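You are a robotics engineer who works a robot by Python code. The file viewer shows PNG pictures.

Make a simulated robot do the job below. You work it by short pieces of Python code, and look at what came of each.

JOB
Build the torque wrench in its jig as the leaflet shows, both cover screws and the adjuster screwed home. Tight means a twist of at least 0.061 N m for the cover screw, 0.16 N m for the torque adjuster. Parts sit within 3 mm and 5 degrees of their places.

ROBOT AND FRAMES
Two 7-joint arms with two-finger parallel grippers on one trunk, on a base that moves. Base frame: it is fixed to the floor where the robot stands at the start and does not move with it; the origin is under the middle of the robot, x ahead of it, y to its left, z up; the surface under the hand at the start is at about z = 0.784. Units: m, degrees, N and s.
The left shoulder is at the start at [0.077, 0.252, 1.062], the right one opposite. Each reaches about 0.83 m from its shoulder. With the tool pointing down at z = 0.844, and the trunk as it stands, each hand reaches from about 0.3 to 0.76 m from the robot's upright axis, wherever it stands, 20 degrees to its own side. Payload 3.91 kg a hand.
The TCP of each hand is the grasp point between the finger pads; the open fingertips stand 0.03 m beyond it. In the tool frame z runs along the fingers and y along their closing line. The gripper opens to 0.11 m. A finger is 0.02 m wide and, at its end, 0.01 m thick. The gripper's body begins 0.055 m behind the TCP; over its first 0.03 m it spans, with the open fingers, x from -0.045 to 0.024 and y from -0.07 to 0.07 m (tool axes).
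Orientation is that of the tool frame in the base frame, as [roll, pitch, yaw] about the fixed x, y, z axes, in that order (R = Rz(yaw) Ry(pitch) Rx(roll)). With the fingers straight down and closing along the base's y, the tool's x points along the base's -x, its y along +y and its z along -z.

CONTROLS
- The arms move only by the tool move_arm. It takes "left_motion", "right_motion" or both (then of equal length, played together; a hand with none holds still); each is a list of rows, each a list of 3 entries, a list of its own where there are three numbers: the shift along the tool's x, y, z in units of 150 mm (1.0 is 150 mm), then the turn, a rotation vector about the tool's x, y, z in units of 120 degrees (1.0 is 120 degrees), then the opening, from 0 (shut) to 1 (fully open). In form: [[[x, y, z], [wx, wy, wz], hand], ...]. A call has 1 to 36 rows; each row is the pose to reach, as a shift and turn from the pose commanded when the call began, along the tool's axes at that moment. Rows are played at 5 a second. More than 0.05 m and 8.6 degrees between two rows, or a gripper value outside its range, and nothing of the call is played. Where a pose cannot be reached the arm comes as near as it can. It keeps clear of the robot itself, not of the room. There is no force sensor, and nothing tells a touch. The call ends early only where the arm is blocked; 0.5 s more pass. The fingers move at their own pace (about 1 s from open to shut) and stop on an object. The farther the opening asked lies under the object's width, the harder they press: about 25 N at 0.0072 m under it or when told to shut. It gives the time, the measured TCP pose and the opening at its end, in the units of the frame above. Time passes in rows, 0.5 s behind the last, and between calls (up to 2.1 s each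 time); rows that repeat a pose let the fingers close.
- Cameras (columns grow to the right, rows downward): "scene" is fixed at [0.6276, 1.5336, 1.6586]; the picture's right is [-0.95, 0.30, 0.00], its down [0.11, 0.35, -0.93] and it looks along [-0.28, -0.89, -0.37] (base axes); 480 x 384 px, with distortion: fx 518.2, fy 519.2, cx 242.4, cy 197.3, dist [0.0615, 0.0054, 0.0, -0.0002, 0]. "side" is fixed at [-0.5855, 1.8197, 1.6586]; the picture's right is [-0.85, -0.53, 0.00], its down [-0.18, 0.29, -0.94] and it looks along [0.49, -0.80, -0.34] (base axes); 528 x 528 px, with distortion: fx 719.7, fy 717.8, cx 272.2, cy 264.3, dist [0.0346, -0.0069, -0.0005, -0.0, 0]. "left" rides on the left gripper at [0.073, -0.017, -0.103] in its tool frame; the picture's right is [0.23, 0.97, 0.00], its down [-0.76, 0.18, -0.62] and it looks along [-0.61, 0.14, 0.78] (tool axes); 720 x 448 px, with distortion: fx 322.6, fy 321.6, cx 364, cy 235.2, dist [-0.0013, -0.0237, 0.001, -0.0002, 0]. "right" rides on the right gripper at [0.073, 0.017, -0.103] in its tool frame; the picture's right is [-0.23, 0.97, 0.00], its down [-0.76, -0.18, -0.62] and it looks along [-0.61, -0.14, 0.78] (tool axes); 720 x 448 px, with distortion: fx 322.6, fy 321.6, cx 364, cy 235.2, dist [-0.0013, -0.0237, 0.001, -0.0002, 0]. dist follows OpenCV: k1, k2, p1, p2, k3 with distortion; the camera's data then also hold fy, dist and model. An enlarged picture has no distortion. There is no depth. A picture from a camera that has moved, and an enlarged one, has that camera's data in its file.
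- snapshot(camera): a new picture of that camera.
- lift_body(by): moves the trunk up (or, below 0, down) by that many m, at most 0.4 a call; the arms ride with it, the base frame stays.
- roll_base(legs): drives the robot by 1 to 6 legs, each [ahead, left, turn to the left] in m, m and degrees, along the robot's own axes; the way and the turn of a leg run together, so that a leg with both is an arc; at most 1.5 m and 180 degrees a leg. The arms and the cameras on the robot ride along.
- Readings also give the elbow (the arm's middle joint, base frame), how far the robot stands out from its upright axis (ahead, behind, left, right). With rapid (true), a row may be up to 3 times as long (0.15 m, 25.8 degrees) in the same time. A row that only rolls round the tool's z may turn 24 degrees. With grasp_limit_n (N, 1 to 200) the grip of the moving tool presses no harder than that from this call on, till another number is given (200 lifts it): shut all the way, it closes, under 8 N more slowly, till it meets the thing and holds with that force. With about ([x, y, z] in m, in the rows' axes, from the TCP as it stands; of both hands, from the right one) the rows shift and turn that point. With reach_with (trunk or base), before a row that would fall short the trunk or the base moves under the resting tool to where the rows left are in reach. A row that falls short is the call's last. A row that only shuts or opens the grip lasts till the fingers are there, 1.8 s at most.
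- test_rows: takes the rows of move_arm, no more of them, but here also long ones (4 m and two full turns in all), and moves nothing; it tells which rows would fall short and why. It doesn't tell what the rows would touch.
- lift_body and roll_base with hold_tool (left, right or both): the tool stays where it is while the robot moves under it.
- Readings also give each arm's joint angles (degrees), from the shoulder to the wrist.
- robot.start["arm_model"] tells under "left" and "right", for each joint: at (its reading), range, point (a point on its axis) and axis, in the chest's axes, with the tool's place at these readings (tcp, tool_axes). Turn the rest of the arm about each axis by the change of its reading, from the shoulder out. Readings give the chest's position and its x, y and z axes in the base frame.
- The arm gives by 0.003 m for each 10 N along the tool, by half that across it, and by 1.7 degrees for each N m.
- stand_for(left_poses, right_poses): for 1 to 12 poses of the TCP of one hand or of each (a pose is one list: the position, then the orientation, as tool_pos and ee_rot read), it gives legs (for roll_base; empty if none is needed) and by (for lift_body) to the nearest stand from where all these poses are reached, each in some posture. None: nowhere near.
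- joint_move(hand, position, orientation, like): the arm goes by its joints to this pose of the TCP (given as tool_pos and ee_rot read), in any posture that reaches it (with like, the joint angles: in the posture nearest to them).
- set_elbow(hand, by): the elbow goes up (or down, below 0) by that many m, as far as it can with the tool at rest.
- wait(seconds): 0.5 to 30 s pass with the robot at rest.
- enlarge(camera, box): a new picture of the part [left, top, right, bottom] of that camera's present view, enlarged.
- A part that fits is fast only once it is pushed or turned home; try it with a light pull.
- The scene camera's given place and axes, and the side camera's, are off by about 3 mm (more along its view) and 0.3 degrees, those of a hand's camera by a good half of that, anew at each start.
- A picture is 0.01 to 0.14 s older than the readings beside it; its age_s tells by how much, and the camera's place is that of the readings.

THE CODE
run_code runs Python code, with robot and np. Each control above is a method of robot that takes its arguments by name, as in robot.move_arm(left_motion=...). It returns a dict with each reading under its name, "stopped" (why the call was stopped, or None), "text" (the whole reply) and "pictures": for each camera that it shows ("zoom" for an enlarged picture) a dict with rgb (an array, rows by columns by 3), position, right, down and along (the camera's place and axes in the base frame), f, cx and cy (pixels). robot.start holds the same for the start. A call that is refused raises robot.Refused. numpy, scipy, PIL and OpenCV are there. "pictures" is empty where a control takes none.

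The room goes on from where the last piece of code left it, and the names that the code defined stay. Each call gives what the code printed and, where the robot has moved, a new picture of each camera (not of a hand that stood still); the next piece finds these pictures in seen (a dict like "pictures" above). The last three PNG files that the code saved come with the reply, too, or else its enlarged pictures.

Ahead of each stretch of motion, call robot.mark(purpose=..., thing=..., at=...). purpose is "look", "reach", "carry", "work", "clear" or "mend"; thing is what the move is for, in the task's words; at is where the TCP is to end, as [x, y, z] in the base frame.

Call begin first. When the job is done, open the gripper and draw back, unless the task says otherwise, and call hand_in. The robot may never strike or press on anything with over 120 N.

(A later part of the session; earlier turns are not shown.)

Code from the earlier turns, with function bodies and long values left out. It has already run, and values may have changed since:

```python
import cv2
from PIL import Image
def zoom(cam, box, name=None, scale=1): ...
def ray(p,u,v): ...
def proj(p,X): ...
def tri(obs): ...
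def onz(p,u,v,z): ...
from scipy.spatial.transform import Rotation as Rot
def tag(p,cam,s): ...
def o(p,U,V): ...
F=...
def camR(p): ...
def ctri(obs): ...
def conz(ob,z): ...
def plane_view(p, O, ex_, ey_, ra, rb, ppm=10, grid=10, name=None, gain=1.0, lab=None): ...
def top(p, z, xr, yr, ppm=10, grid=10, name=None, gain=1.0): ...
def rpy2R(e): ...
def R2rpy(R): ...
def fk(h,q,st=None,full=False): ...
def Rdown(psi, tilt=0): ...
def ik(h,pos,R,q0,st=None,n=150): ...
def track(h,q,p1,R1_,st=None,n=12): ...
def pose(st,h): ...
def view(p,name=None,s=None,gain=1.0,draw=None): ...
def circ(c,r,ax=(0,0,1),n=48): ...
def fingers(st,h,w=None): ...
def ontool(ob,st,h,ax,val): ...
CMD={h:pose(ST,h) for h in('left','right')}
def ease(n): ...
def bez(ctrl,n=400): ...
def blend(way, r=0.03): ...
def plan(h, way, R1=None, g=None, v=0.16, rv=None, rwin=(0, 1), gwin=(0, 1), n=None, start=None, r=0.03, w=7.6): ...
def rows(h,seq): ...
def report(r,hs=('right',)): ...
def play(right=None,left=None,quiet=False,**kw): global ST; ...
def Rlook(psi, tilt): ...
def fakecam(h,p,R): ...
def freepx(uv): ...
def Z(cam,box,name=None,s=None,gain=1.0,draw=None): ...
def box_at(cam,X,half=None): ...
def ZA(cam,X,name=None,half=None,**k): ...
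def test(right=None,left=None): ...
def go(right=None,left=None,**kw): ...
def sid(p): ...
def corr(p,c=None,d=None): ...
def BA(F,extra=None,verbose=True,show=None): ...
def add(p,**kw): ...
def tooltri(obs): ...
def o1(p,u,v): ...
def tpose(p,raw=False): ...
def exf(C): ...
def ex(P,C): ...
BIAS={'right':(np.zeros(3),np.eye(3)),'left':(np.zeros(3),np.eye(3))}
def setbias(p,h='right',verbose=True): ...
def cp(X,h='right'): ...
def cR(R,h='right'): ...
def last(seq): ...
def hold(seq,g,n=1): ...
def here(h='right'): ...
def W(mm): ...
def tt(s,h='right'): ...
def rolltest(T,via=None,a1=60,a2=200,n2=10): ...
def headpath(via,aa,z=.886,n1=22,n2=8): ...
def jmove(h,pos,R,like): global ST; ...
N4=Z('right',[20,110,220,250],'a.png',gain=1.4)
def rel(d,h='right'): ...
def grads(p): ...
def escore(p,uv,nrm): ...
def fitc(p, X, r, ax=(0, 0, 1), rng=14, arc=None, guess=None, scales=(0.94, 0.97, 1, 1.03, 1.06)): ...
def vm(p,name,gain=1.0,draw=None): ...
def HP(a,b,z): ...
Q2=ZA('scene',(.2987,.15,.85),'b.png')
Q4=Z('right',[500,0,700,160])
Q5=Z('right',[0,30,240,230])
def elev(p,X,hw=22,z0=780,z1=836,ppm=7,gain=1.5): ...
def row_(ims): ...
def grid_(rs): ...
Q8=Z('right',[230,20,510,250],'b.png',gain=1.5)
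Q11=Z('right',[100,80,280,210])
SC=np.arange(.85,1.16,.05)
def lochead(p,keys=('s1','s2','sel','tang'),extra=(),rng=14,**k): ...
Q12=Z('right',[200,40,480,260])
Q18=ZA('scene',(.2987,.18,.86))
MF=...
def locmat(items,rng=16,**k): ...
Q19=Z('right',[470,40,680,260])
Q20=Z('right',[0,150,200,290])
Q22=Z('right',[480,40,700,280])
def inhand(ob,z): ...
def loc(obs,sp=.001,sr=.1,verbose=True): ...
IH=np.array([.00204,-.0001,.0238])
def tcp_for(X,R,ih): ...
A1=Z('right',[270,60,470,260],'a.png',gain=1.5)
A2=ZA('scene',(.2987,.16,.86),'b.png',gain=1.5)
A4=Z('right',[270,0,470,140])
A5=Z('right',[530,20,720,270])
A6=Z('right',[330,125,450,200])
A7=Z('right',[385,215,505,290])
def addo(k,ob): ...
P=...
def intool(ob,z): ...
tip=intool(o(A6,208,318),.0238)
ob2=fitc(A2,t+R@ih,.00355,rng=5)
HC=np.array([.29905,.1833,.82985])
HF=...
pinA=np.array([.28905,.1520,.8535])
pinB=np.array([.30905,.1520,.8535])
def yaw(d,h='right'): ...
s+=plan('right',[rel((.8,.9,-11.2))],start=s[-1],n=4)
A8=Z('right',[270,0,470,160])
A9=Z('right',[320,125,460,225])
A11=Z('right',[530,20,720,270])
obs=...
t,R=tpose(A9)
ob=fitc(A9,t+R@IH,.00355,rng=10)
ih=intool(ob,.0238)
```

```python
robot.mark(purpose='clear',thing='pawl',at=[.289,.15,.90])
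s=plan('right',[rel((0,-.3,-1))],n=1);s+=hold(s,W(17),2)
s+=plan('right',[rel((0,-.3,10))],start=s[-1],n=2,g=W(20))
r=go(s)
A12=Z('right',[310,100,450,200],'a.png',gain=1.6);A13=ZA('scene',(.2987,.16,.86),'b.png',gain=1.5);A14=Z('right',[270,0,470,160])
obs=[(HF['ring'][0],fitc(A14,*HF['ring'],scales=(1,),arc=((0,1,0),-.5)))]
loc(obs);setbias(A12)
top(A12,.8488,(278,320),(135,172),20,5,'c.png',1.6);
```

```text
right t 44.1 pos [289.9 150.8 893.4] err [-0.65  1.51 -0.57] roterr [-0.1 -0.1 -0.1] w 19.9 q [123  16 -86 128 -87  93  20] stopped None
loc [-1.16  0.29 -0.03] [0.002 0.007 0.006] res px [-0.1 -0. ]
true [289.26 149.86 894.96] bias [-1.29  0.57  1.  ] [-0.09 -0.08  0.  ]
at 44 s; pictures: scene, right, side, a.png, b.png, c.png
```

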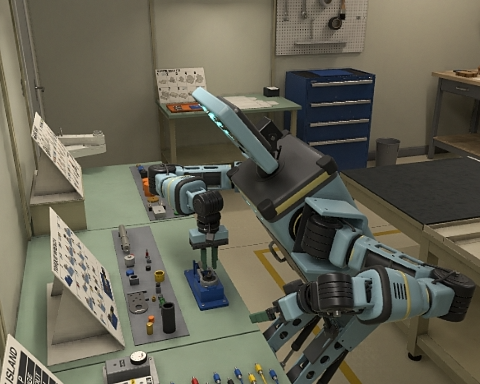

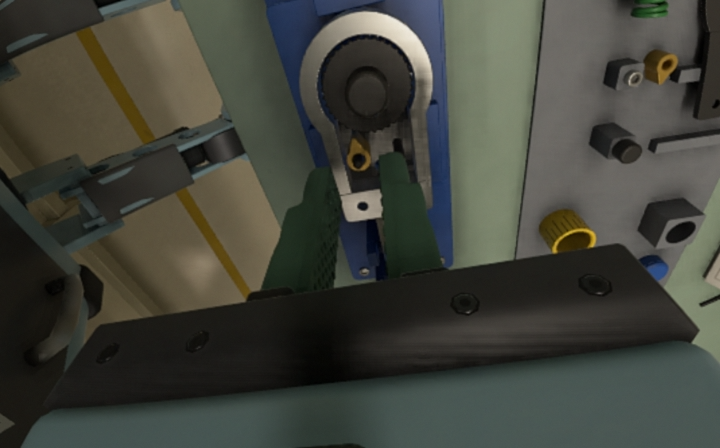

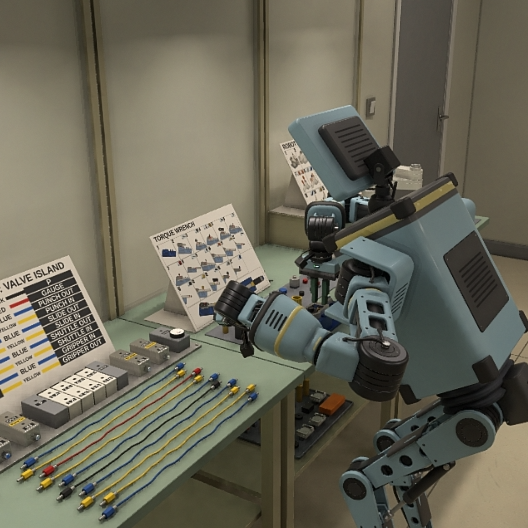

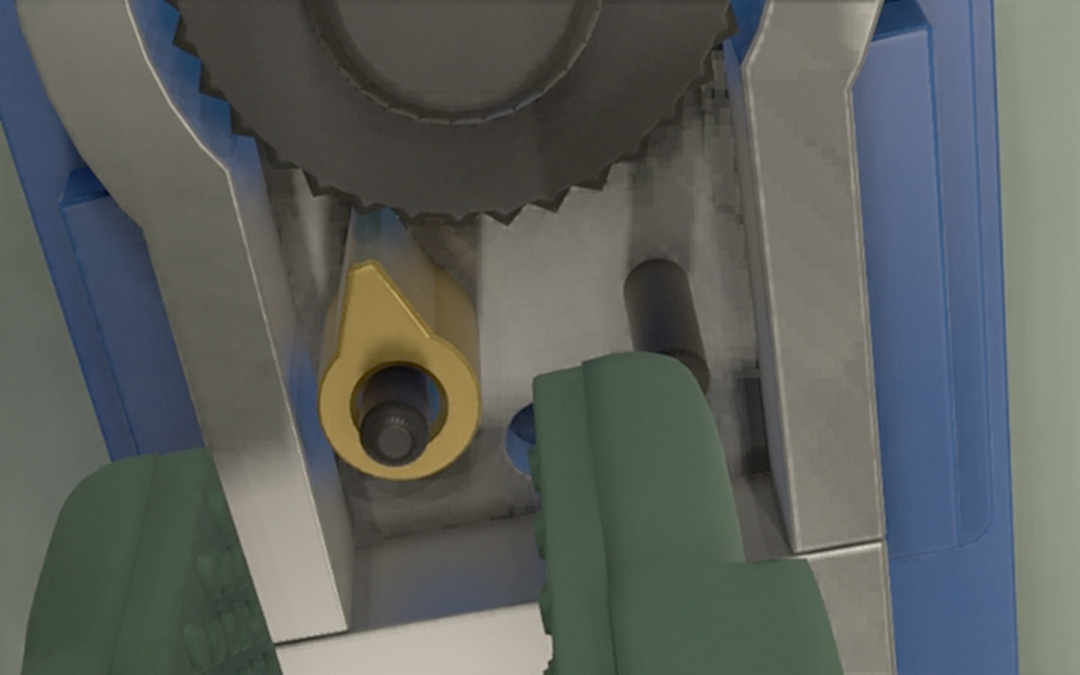

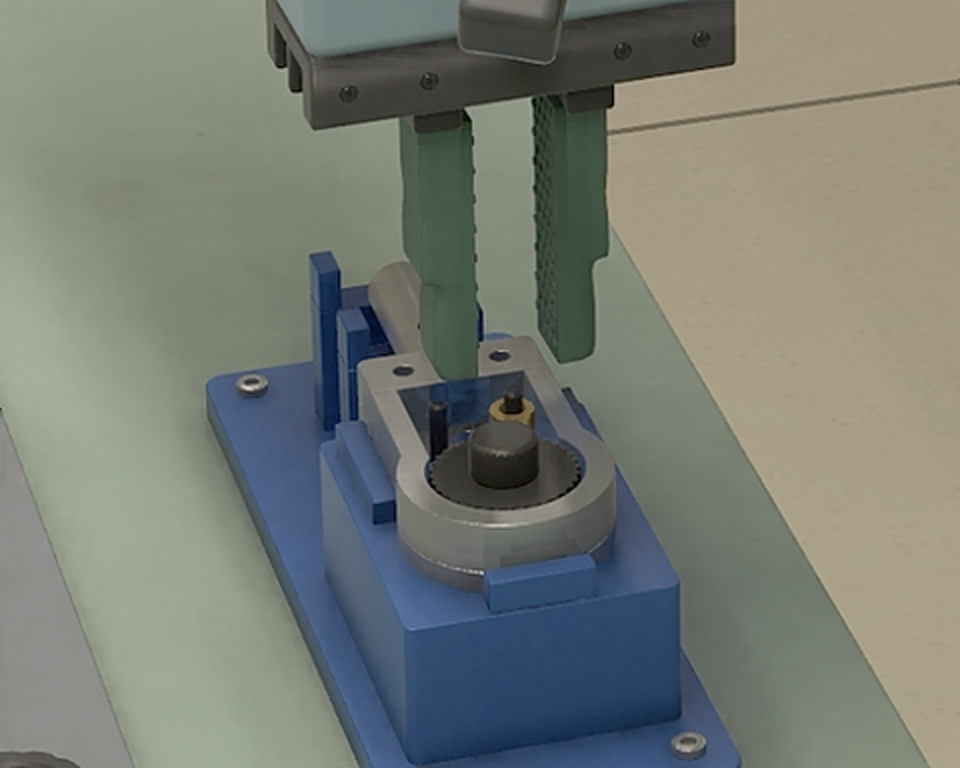

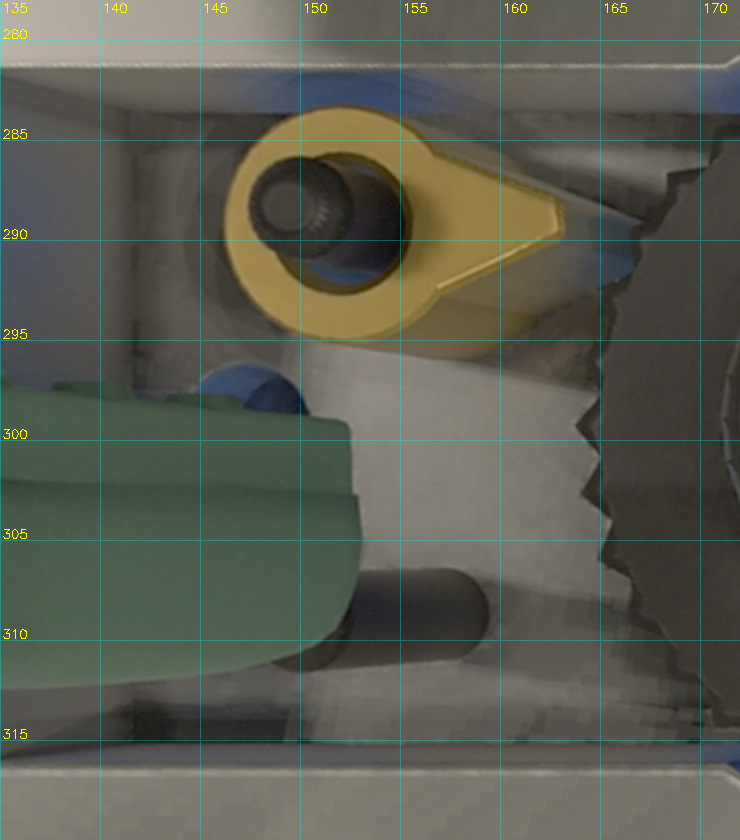

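```python
def fing_poly(X,psi,w,off=0,th=.0105):
    R=Rdown(psi);out=[]
    for sg in(-1,1):
        out.append(np.array([[-.01-off,sg*w/2,0],[.01-off,sg*w/2,0],[.01-off,sg*(w/2+th),0],[-.01-off,sg*(w/2+th),0],[-.01-off,sg*w/2,0]])@R.T+X)
    return out
def topdraw(p,z,xr,yr,ppm,name,polys,gain=1.5):
    im=top(p,z,xr,yr,ppm,5,None,gain)
    for L in polys:
        uv=np.c_[(L[:,1]*1000-yr[0])*ppm,(L[:,0]*1000-xr[0])*ppm];cv2.polylines(im,[np.round(uv).astype(np.int32)],False,(255,0,255),1,cv2.LINE_AA)
    Image.fromarray(im).save(name)
topdraw(Q22,.7972,(430,505),(115,195),12,'a.png',fing_poly(P['pawl2'],235,.016,.0065))
print(ctri([o(Q22,397,358),o(N4,553,291)]),ctri([o(Q22,463,368),o(N4,588,337)]))
for X,rr in (HF['s1'],HF['s2']): print([np.round(conz(fitc(p,X,rr,rng=5),X[2])*1000,2) for p in (Q18,A13)])
```

```text
(array([0.4764, 0.1361, 0.7946]), [1.36, 1.36]) (array([0.4816, 0.147 , 0.7911]), [0.38, 0.38])
[array([311.95, 126.4 , 849.83]), array([312.67, 126.59, 849.83])]
[array([285.97, 126.47, 849.89]), array([286.61, 126.55, 849.89])]
at 44 s; pictures: a.png
```

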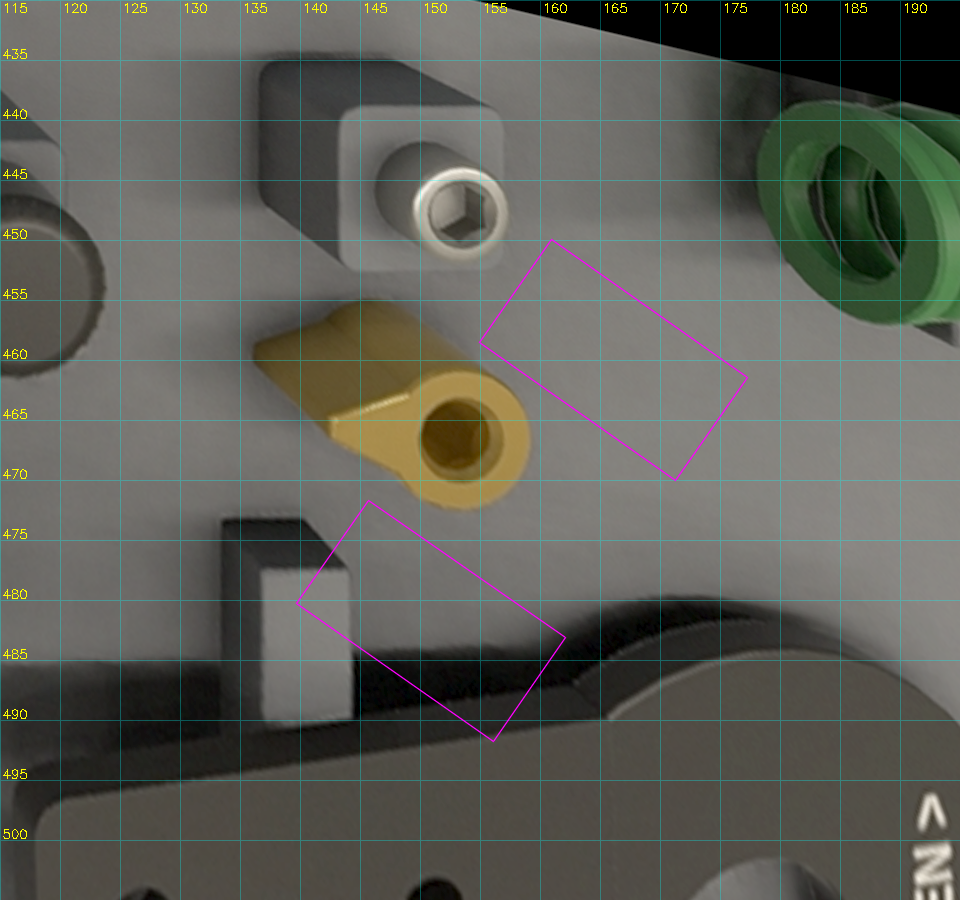

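```python
dH=np.array([.0007,.0001,0]);HC=HC+dH;HF={k:(v[0]+dH,v[1]) for k,v in HF.items()};pinA=pinA+dH;pinB=pinB+dH
BIAS['right']=(np.array([-.0010,.0006,.001]),np.eye(3))
Rg=Rdown(234);G=tcp_for(P['pawl2'],Rg,[.006,0,.0255]);print(G)
robot.mark(purpose='reach',thing='pawl',at=list(G))
s=plan('right',[rel((0,0,15)),cp(G+[-.03,0,.085]),cp(G+[0,0,.06]),cp(G+[0,0,.025])],rv=[0,0,np.radians(234-91.7)],g=W(15.5),v=.15,r=.03,rwin=(0,.92))
s+=plan('right',[cp(G+[0,0,.018])],start=s[-1],n=3)
r=go(s)
A15=Z('right',[280,90,440,220],'a.png',gain=1.5);A16=Z('right',[60,60,300,260],'b.png',gain=1.5)
```

```text
[0.4706 0.158  0.8223]
right t 49.7 pos [471.4 155.6 839. ] err [-0.23 -1.81 -0.35] roterr [0.26 0.18 0.  ] w 15.9 q [ 116   15  -88   92  -96   91 -157] stopped None
at 50 s; pictures: scene, right, side, a.png, b.png
```

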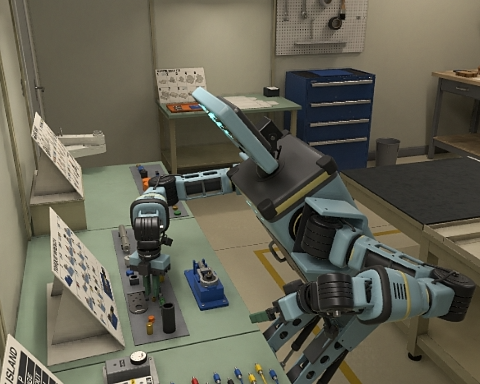

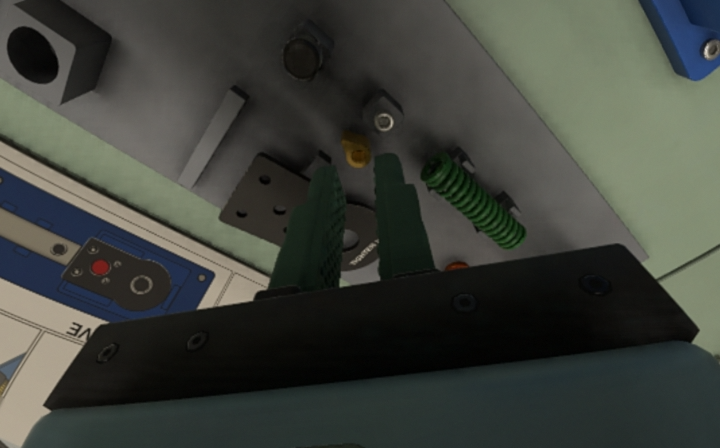

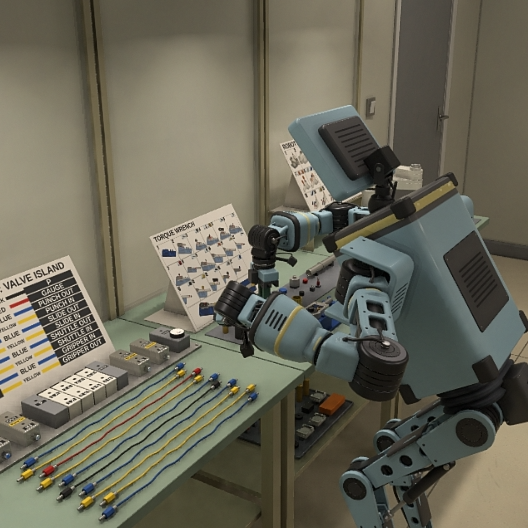

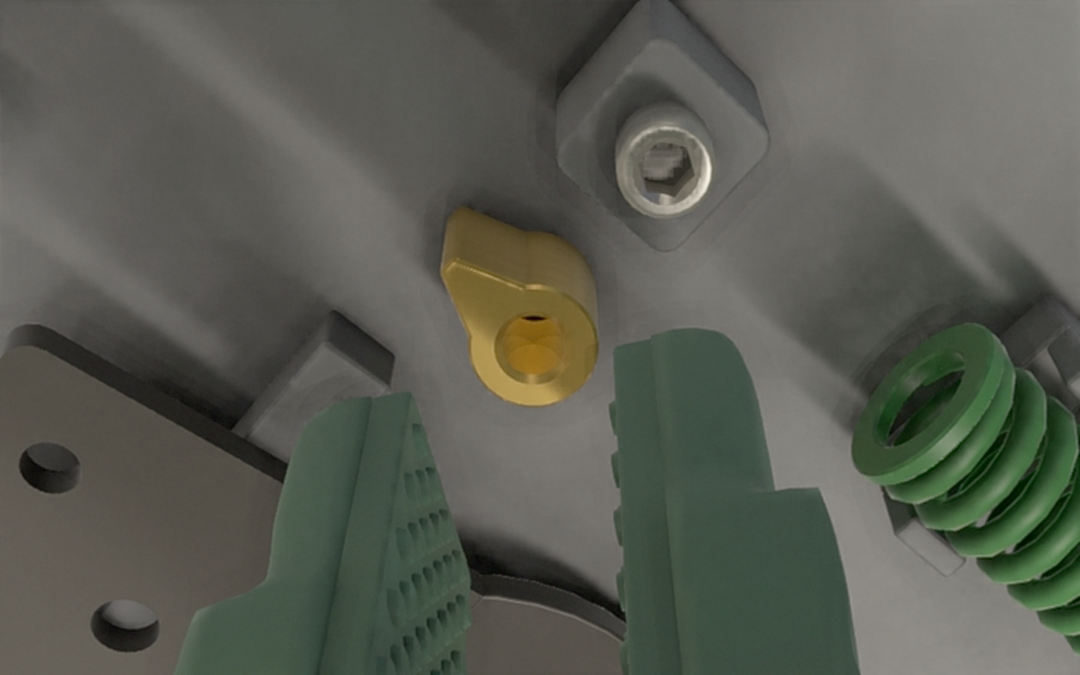

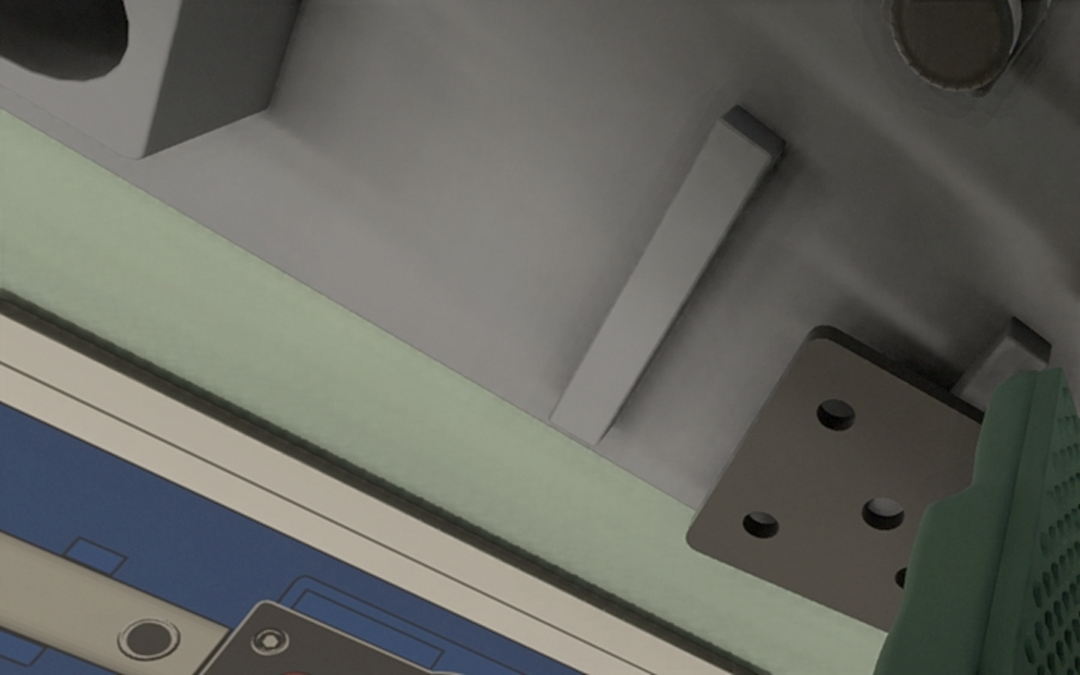

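```python
A17=Z('right',[600,0,720,100])
obs=[(P[n],fitc(p,P[n],MF[n],rng=16)) for p,ks in((A15,['pawl2','screw2']),(A16,['cov_s1','cov_s2','cov_sel'])) for n in ks]+[(P['j_b2'],fitc(A17,P['j_b2'],.0023,scales=SC,rng=20))]
loc(obs);setbias(A15)
c2=conz(fitc(A15,P['pawl2'],.00355,rng=6),.7968);d=conz(o(A15,449,263),.7968)-c2;az2=np.degrees(np.arctan2(d[1],d[0]))%360;print(c2,az2)
topdraw(A15,.7968,(435,500),(120,185),14,'a.png',fing_poly(c2,234,.0159,.006));vm(A15,'b.png',1.5)
```

```text
loc [ 0.28 -1.13 -0.51] [-0.027 -0.076 -0.062] res px [-0.3 -0.1  0.5 -1.1 -0.2  0.4 -0.1  0.5  0.   0.3 -0.2  0.3]
true [470.8  157.23 839.18] bias [-0.83 -0.18 -0.17] [0.2  0.13 0.02]
[0.4671 0.1532 0.7968] 262.20415981616947
at 50 s; pictures: a.png, b.png
```

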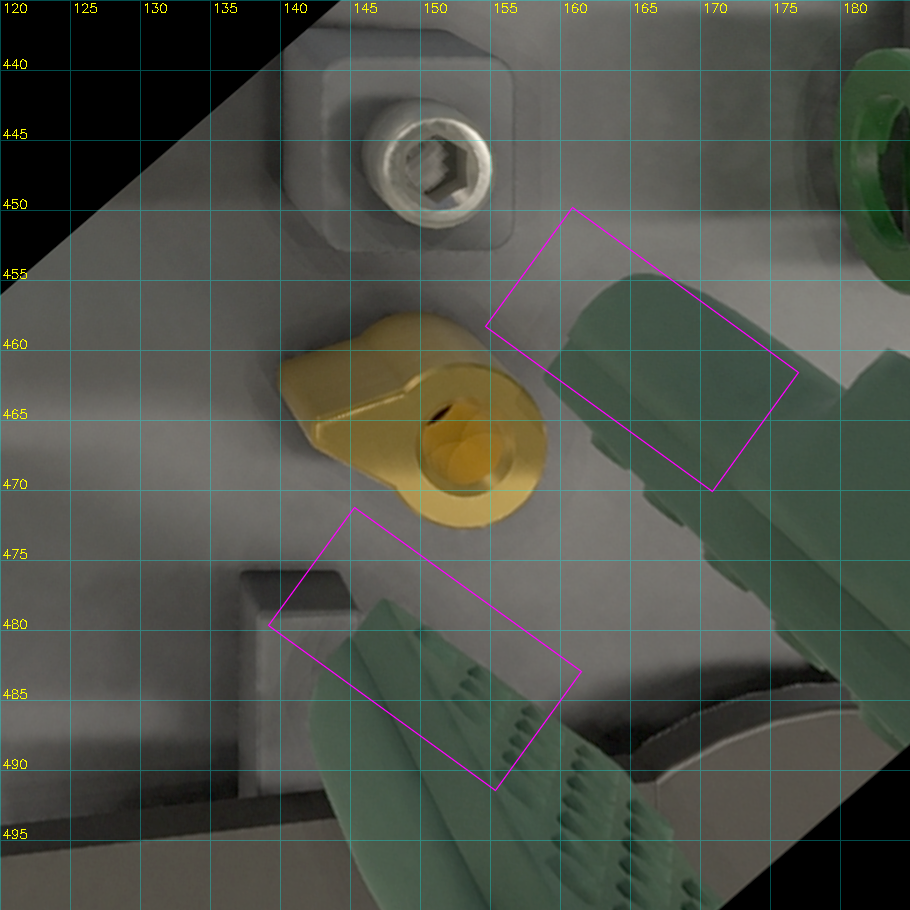

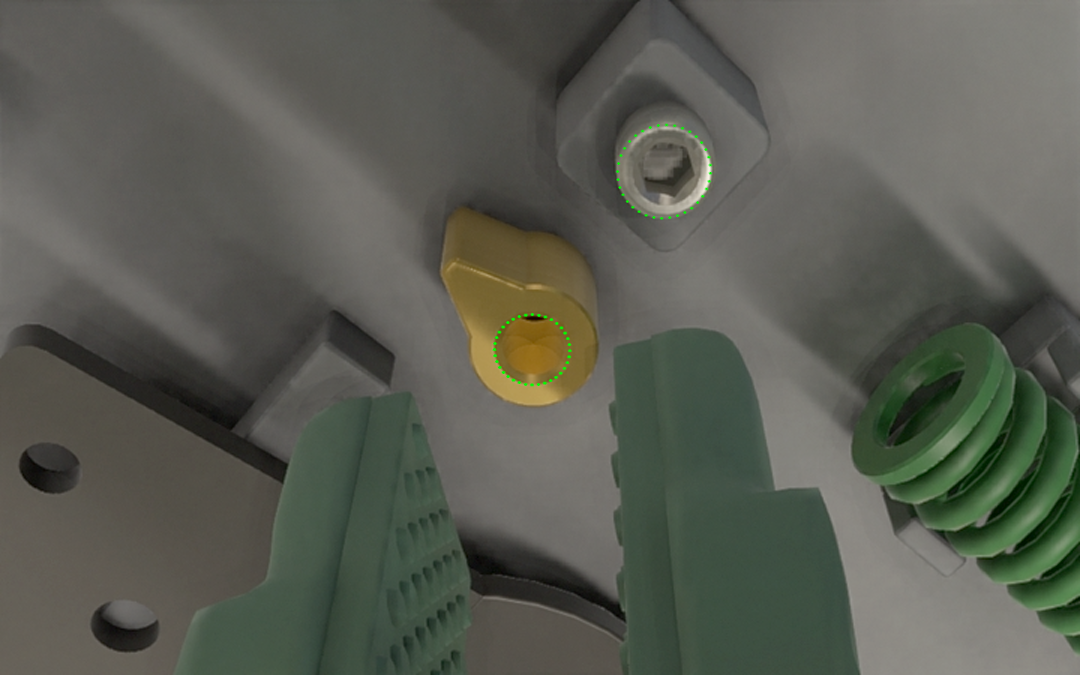

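```python
G=tcp_for([.4670,.1532,.7968],Rg,[.006,0,.0253])
s=plan('right',[cp(G+[0,0,.011]),cp(G)],cR(Rg),v=.03,r=.003)
s+=hold(s,W(15.5))+hold(s,0)
r=go(s)
A18=Z('right',[300,115,440,215]);A19=Z('right',[180,130,330,260]);A20=Z('right',[600,0,720,100])
obs=[(P[n],fitc(p,P[n],MF[n],rng=16)) for p,ks in((A18,['screw2']),(A19,['cov_s1','cov_s2','cov_sel'])) for n in ks]
loc(obs);setbias(A18)
ob=fitc(A18,P['pawl2'],.00355,rng=12);IH=inhand(ob,.7968);print(conz(ob,.7968),IH*1000,A18['lastfit'])
vm(A18,'a.png',1.6);top(A18,.7968,(452,482),(138,168),25,5,'b.png',1.6);vm(A19,'c.png',1.6)
```

```text
right t 51.4 pos [471.7 158.3 822.5] err [0.34 0.07 0.23] roterr [-0.14  0.01  0.02] w 10.8 q [ 115   14  -89   92  -98   90 -156] stopped None
loc [-1.25 -0.44  0.43] [-0.007 -0.036  0.085] res px [-0.1 -0.7  0.1  0.5  0.3  0.1 -0.2  0.5]
true [470.19 158.59 822.57] bias [-1.17  0.35  0.3 ] [-0.2   0.02  0.17]
[0.4666 0.1533 0.7968] [ 6.2524 -0.0861 25.8032] (1.8, 3.55, array([ 4.1, -2.6]))
at 51 s; pictures: scene, right, side, a.png, b.png, c.png
```

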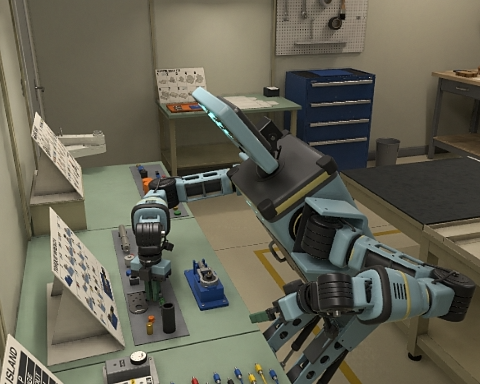

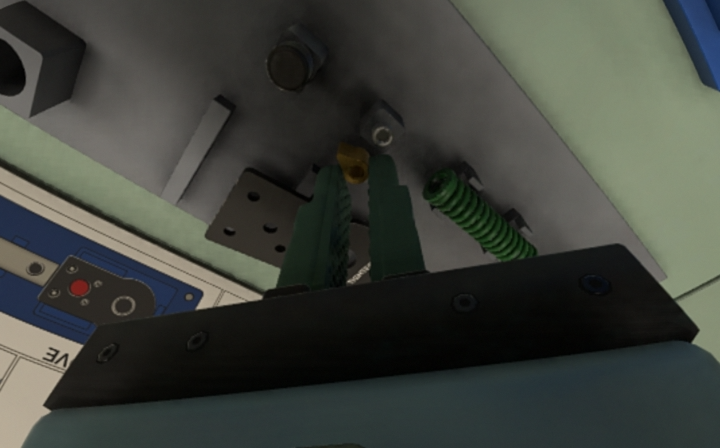

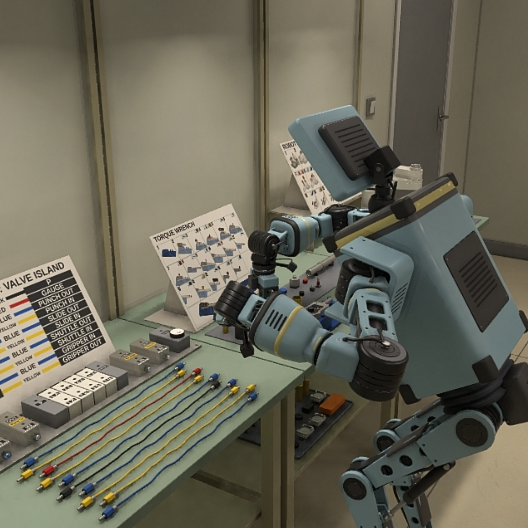

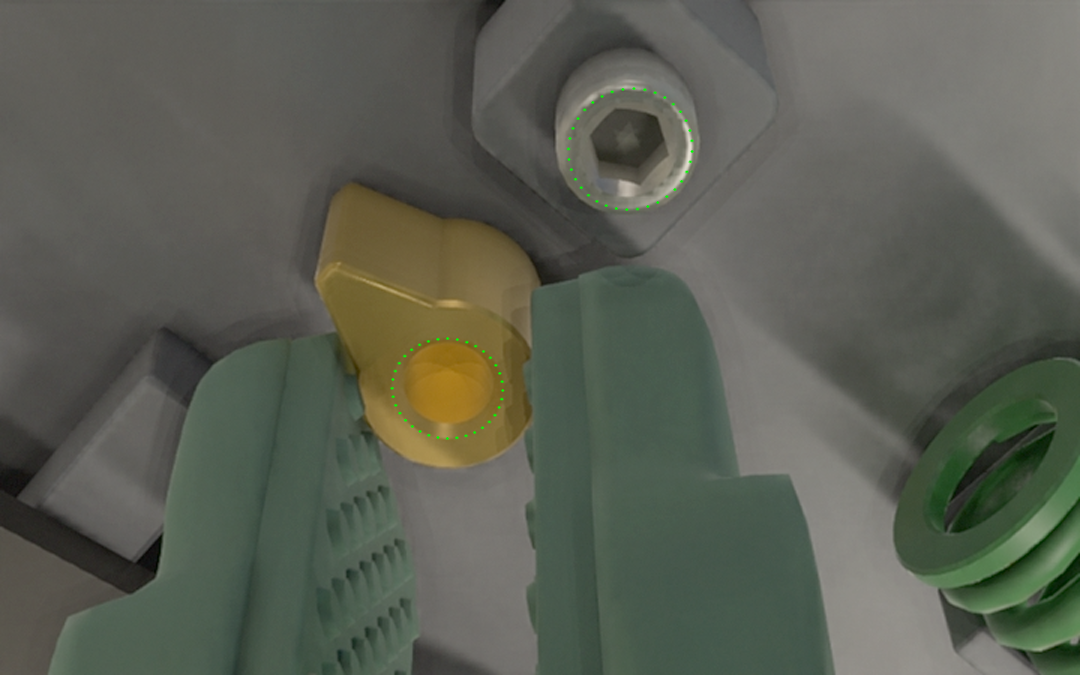

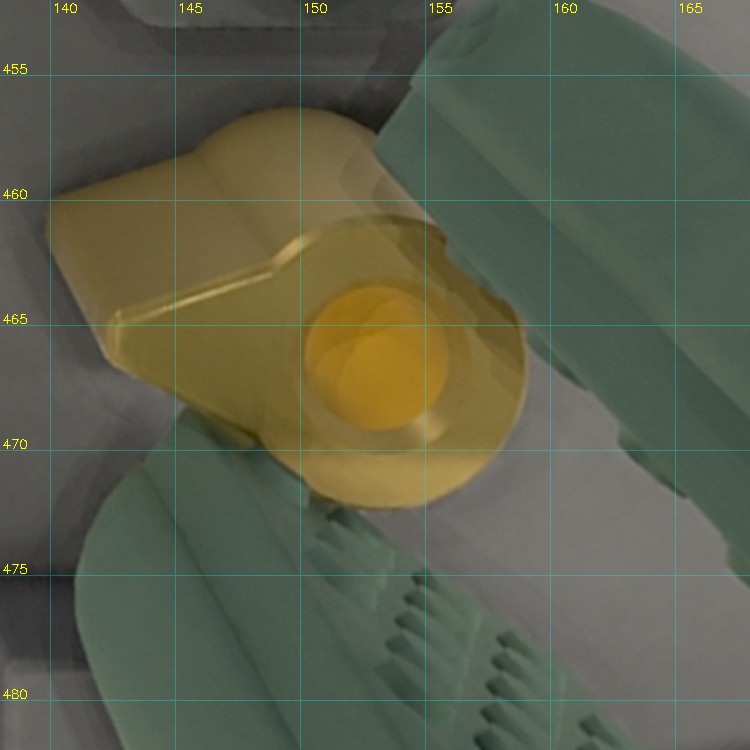

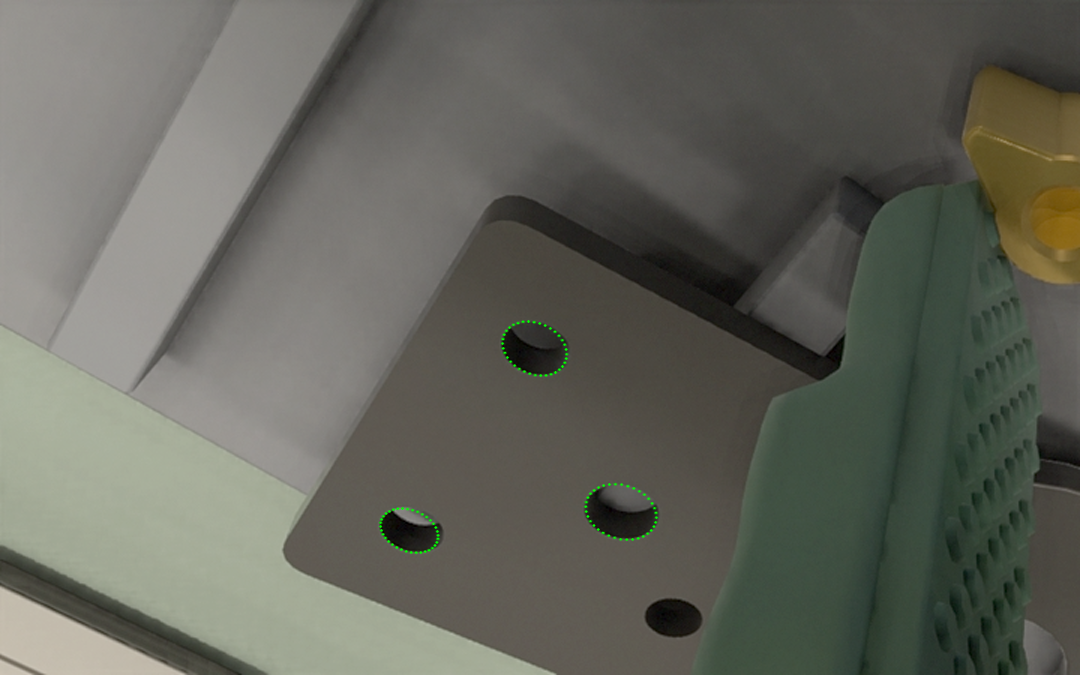

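```python
BIAS['right']=(np.array([-.0013,.0006,.0008]),np.eye(3))
Rp=Rdown(60);T=tcp_for(pinB+[0,0,.0132+.005],Rp,IH);print(T)
robot.mark(purpose='carry',thing='pawl',at=list(T-[0,0,.012]))
s=plan('right',[rel((0,0,85)),cp(T+[.02,0,.022]),cp(T+[0,0,.018]),cp(T+[0,0,.004])],rv=[0,0,np.radians(-174)],rwin=(.08,.93),v=.15,r=.04)
s+=plan('right',[cp(T)],start=s[-1],n=2)
r=go(s)
B1=Z('right',[290,120,430,220],'a.png',gain=1.5);B2=ZA('scene',(.2987,.16,.86),'b.png',gain=1.5);B3=Z('right',[200,20,440,200],'c.png',gain=1.3)
```

```text
[0.3067 0.1466 0.8975]
right t 57.9 pos [307.2 146.1 896.5] err [-0.8   0.06 -0.2 ] roterr [ 0.14  0.01 -0.18] w 10.8 q [122  18 -85 126 -87  94  48] stopped None
at 58 s; pictures: scene, right, side, a.png, b.png, c.png
```

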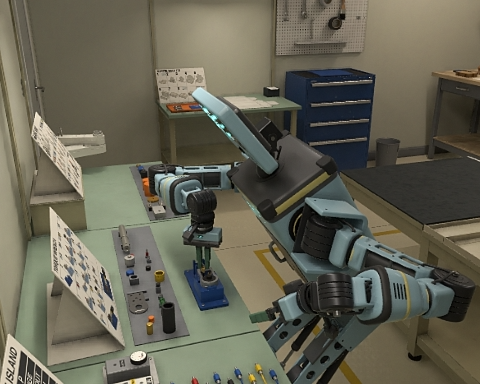

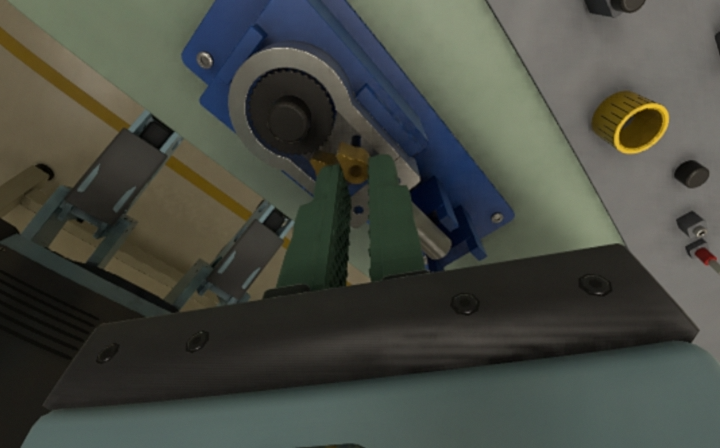

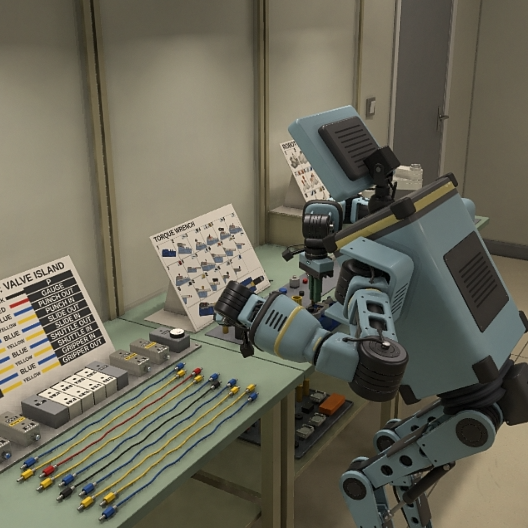

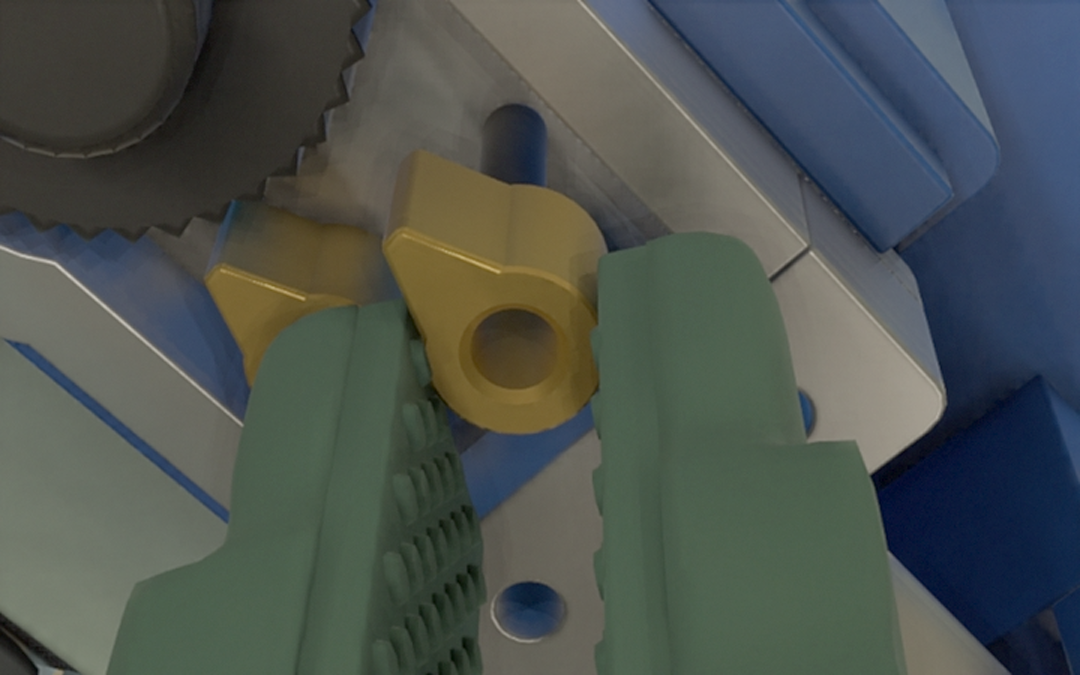

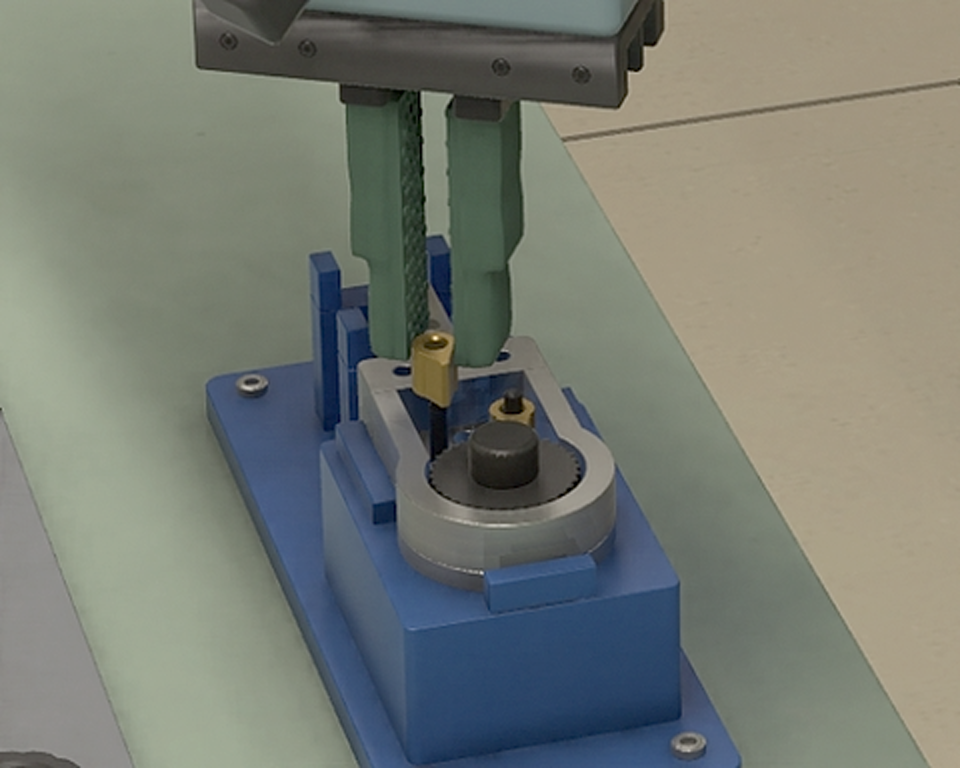

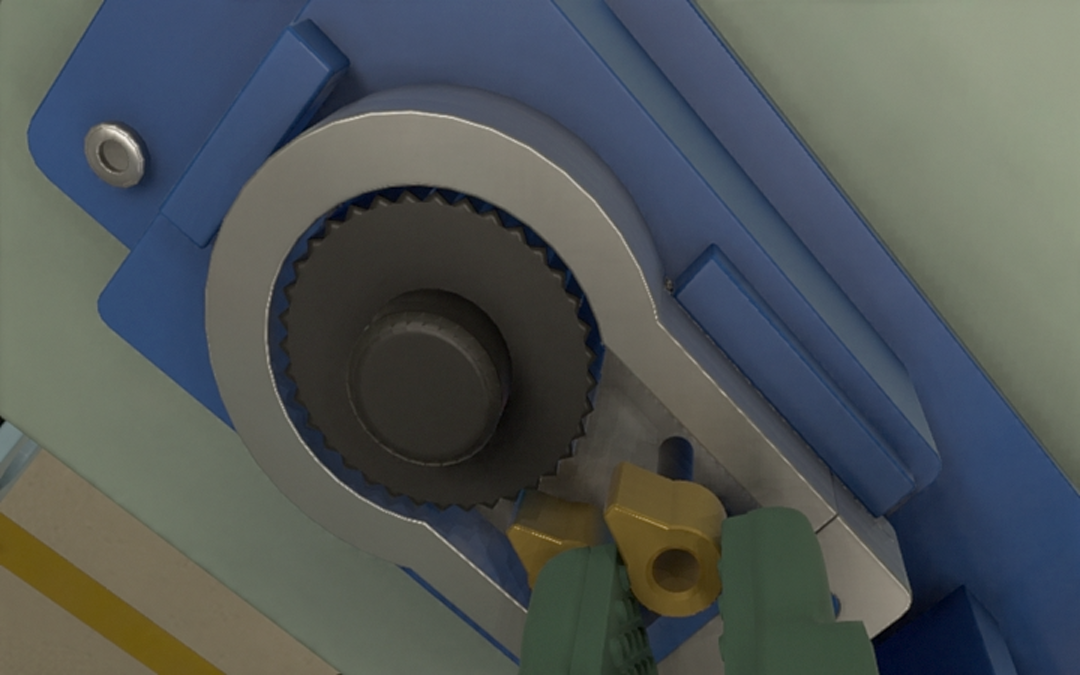

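```python
B4=Z('right',[440,180,560,255])
obs=[(HF['ring'][0],fitc(B3,*HF['ring'],scales=(1,),arc=((0,1,0),-.5))),(HF['ring'][0],fitc(B3,HF['ring'][0],.0207,scales=(.99,1,1.01),arc=((0,1,0),-.4))),(HF['s2'][0],fitc(B1,*HF['s2'])),(P['j_b1'],fitc(B3,P['j_b1'],.0023,scales=SC)),(P['j_b3'],fitc(B4,P['j_b3'],.0023,scales=SC))]
loc(obs);setbias(B1);t,R=tpose(B1)
ob=fitc(B1,t+R@IH,.00355,rng=8);ih=intool(ob,IH[2]);print(ih*1000,(t+R@ih)*1000,'bottom',(t+R@(ih+[0,0,.0132]))*1000,pinB*1000)
tip=intool(o(B1,392,235),IH[2]);print('nose',np.degrees(np.arctan2(*(R@(tip-ih))[1::-1])))
ob2=fitc(B2,t+R@ih,.00355,rng=5);print(ctri([ob,ob2]))
vm(B1,'a.png',1.5,draw=[circ(pinB-[0,0,.018],.0023),circ(pinB,.0023)]);vm(B3,'b.png')
```

```text
loc [-0.01 -0.63 -0.85] [ 0.043  0.134 -0.037] res px [ 1.5  1.1 -0.4 -1.4  0.7 -0.8 -2.   0.8 -0.4  0.4]
true [306.76 145.22 896.84] bias [-1.23 -0.83  0.14] [ 0.4  -0.01 -0.22]
[ 6.3147 -0.3557 25.8032] [309.5759 151.1141 871.0889] bottom [309.5441 151.2496 857.8896] [309.75 152.1  853.5 ]
nose 87.62202441781827
(array([0.3093, 0.1508, 0.8702]), [0.05, 0.05])
at 58 s; pictures: a.png, b.png
```

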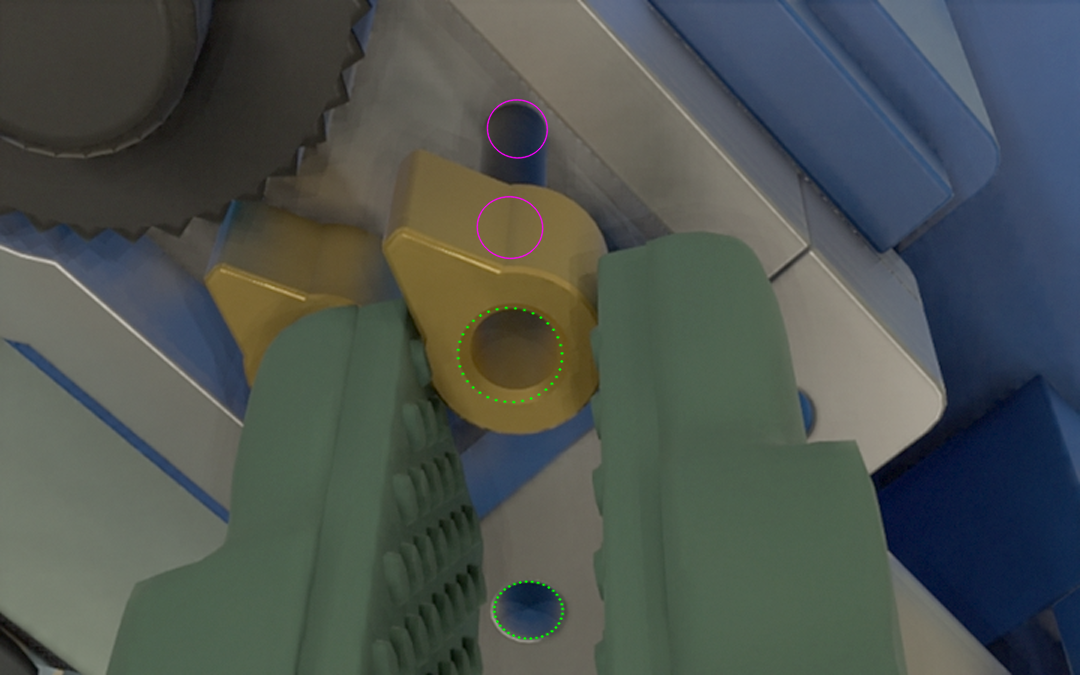

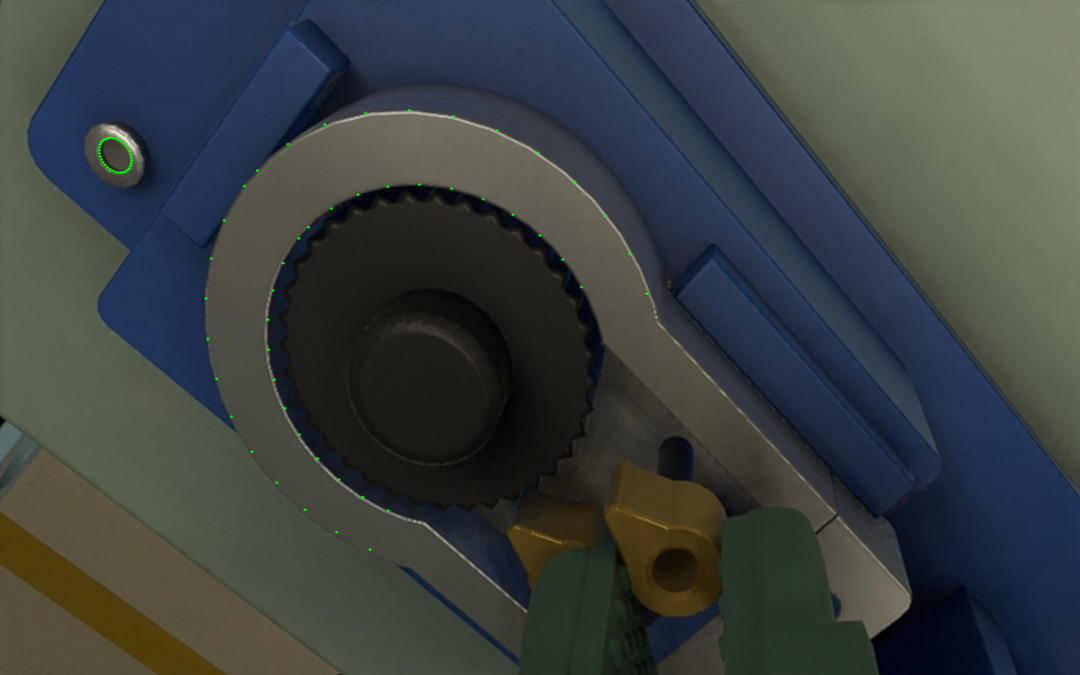

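```python
s=plan('right',[rel((.1,.45,-2))],yaw(1.0),n=2)
s+=plan('right',[rel((.1,.45,-11.2))],start=s[-1],n=4)
r=go(s)
B5=Z('right',[290,120,430,220]);B6=Z('right',[200,20,440,200])
obs=[(HF['ring'][0],fitc(B6,*HF['ring'],scales=(1,),arc=((0,1,0),-.5))),(HF['s2'][0],fitc(B5,*HF['s2'])),(P['j_b1'],fitc(B6,P['j_b1'],.0023,scales=SC))]
loc(obs);setbias(B5);t,R=tpose(B5)
ob=fitc(B5,t+R@IH,.00355,rng=8);ih=intool(ob,IH[2]);print(ih*1000,(t+R@ih)*1000)
vm(B5,'a.png',1.6);B7=ZA('scene',(.2987,.16,.86),'b.png',gain=1.5)
```

```text
right t 59.4 pos [308.1 146.9 884.8] err [ 0.    0.41 -0.7 ] roterr [0.05 0.06 0.02] w 10.8 q [121  18 -86 126 -89  93  47] stopped None
loc [ 0.42 -1.19  0.87] [0.064 0.051 0.031] res px [ 1.   0.1  0.1 -0.2 -1.5  0.4]
true [306.73 146.12 886.  ] bias [-1.36 -0.37  0.5 ] [ 0.31  0.05 -0.  ]
[ 6.2705 -0.3419 25.8032] [309.3851 151.993  860.2351]
at 59 s; pictures: scene, right, side, a.png, b.png
```

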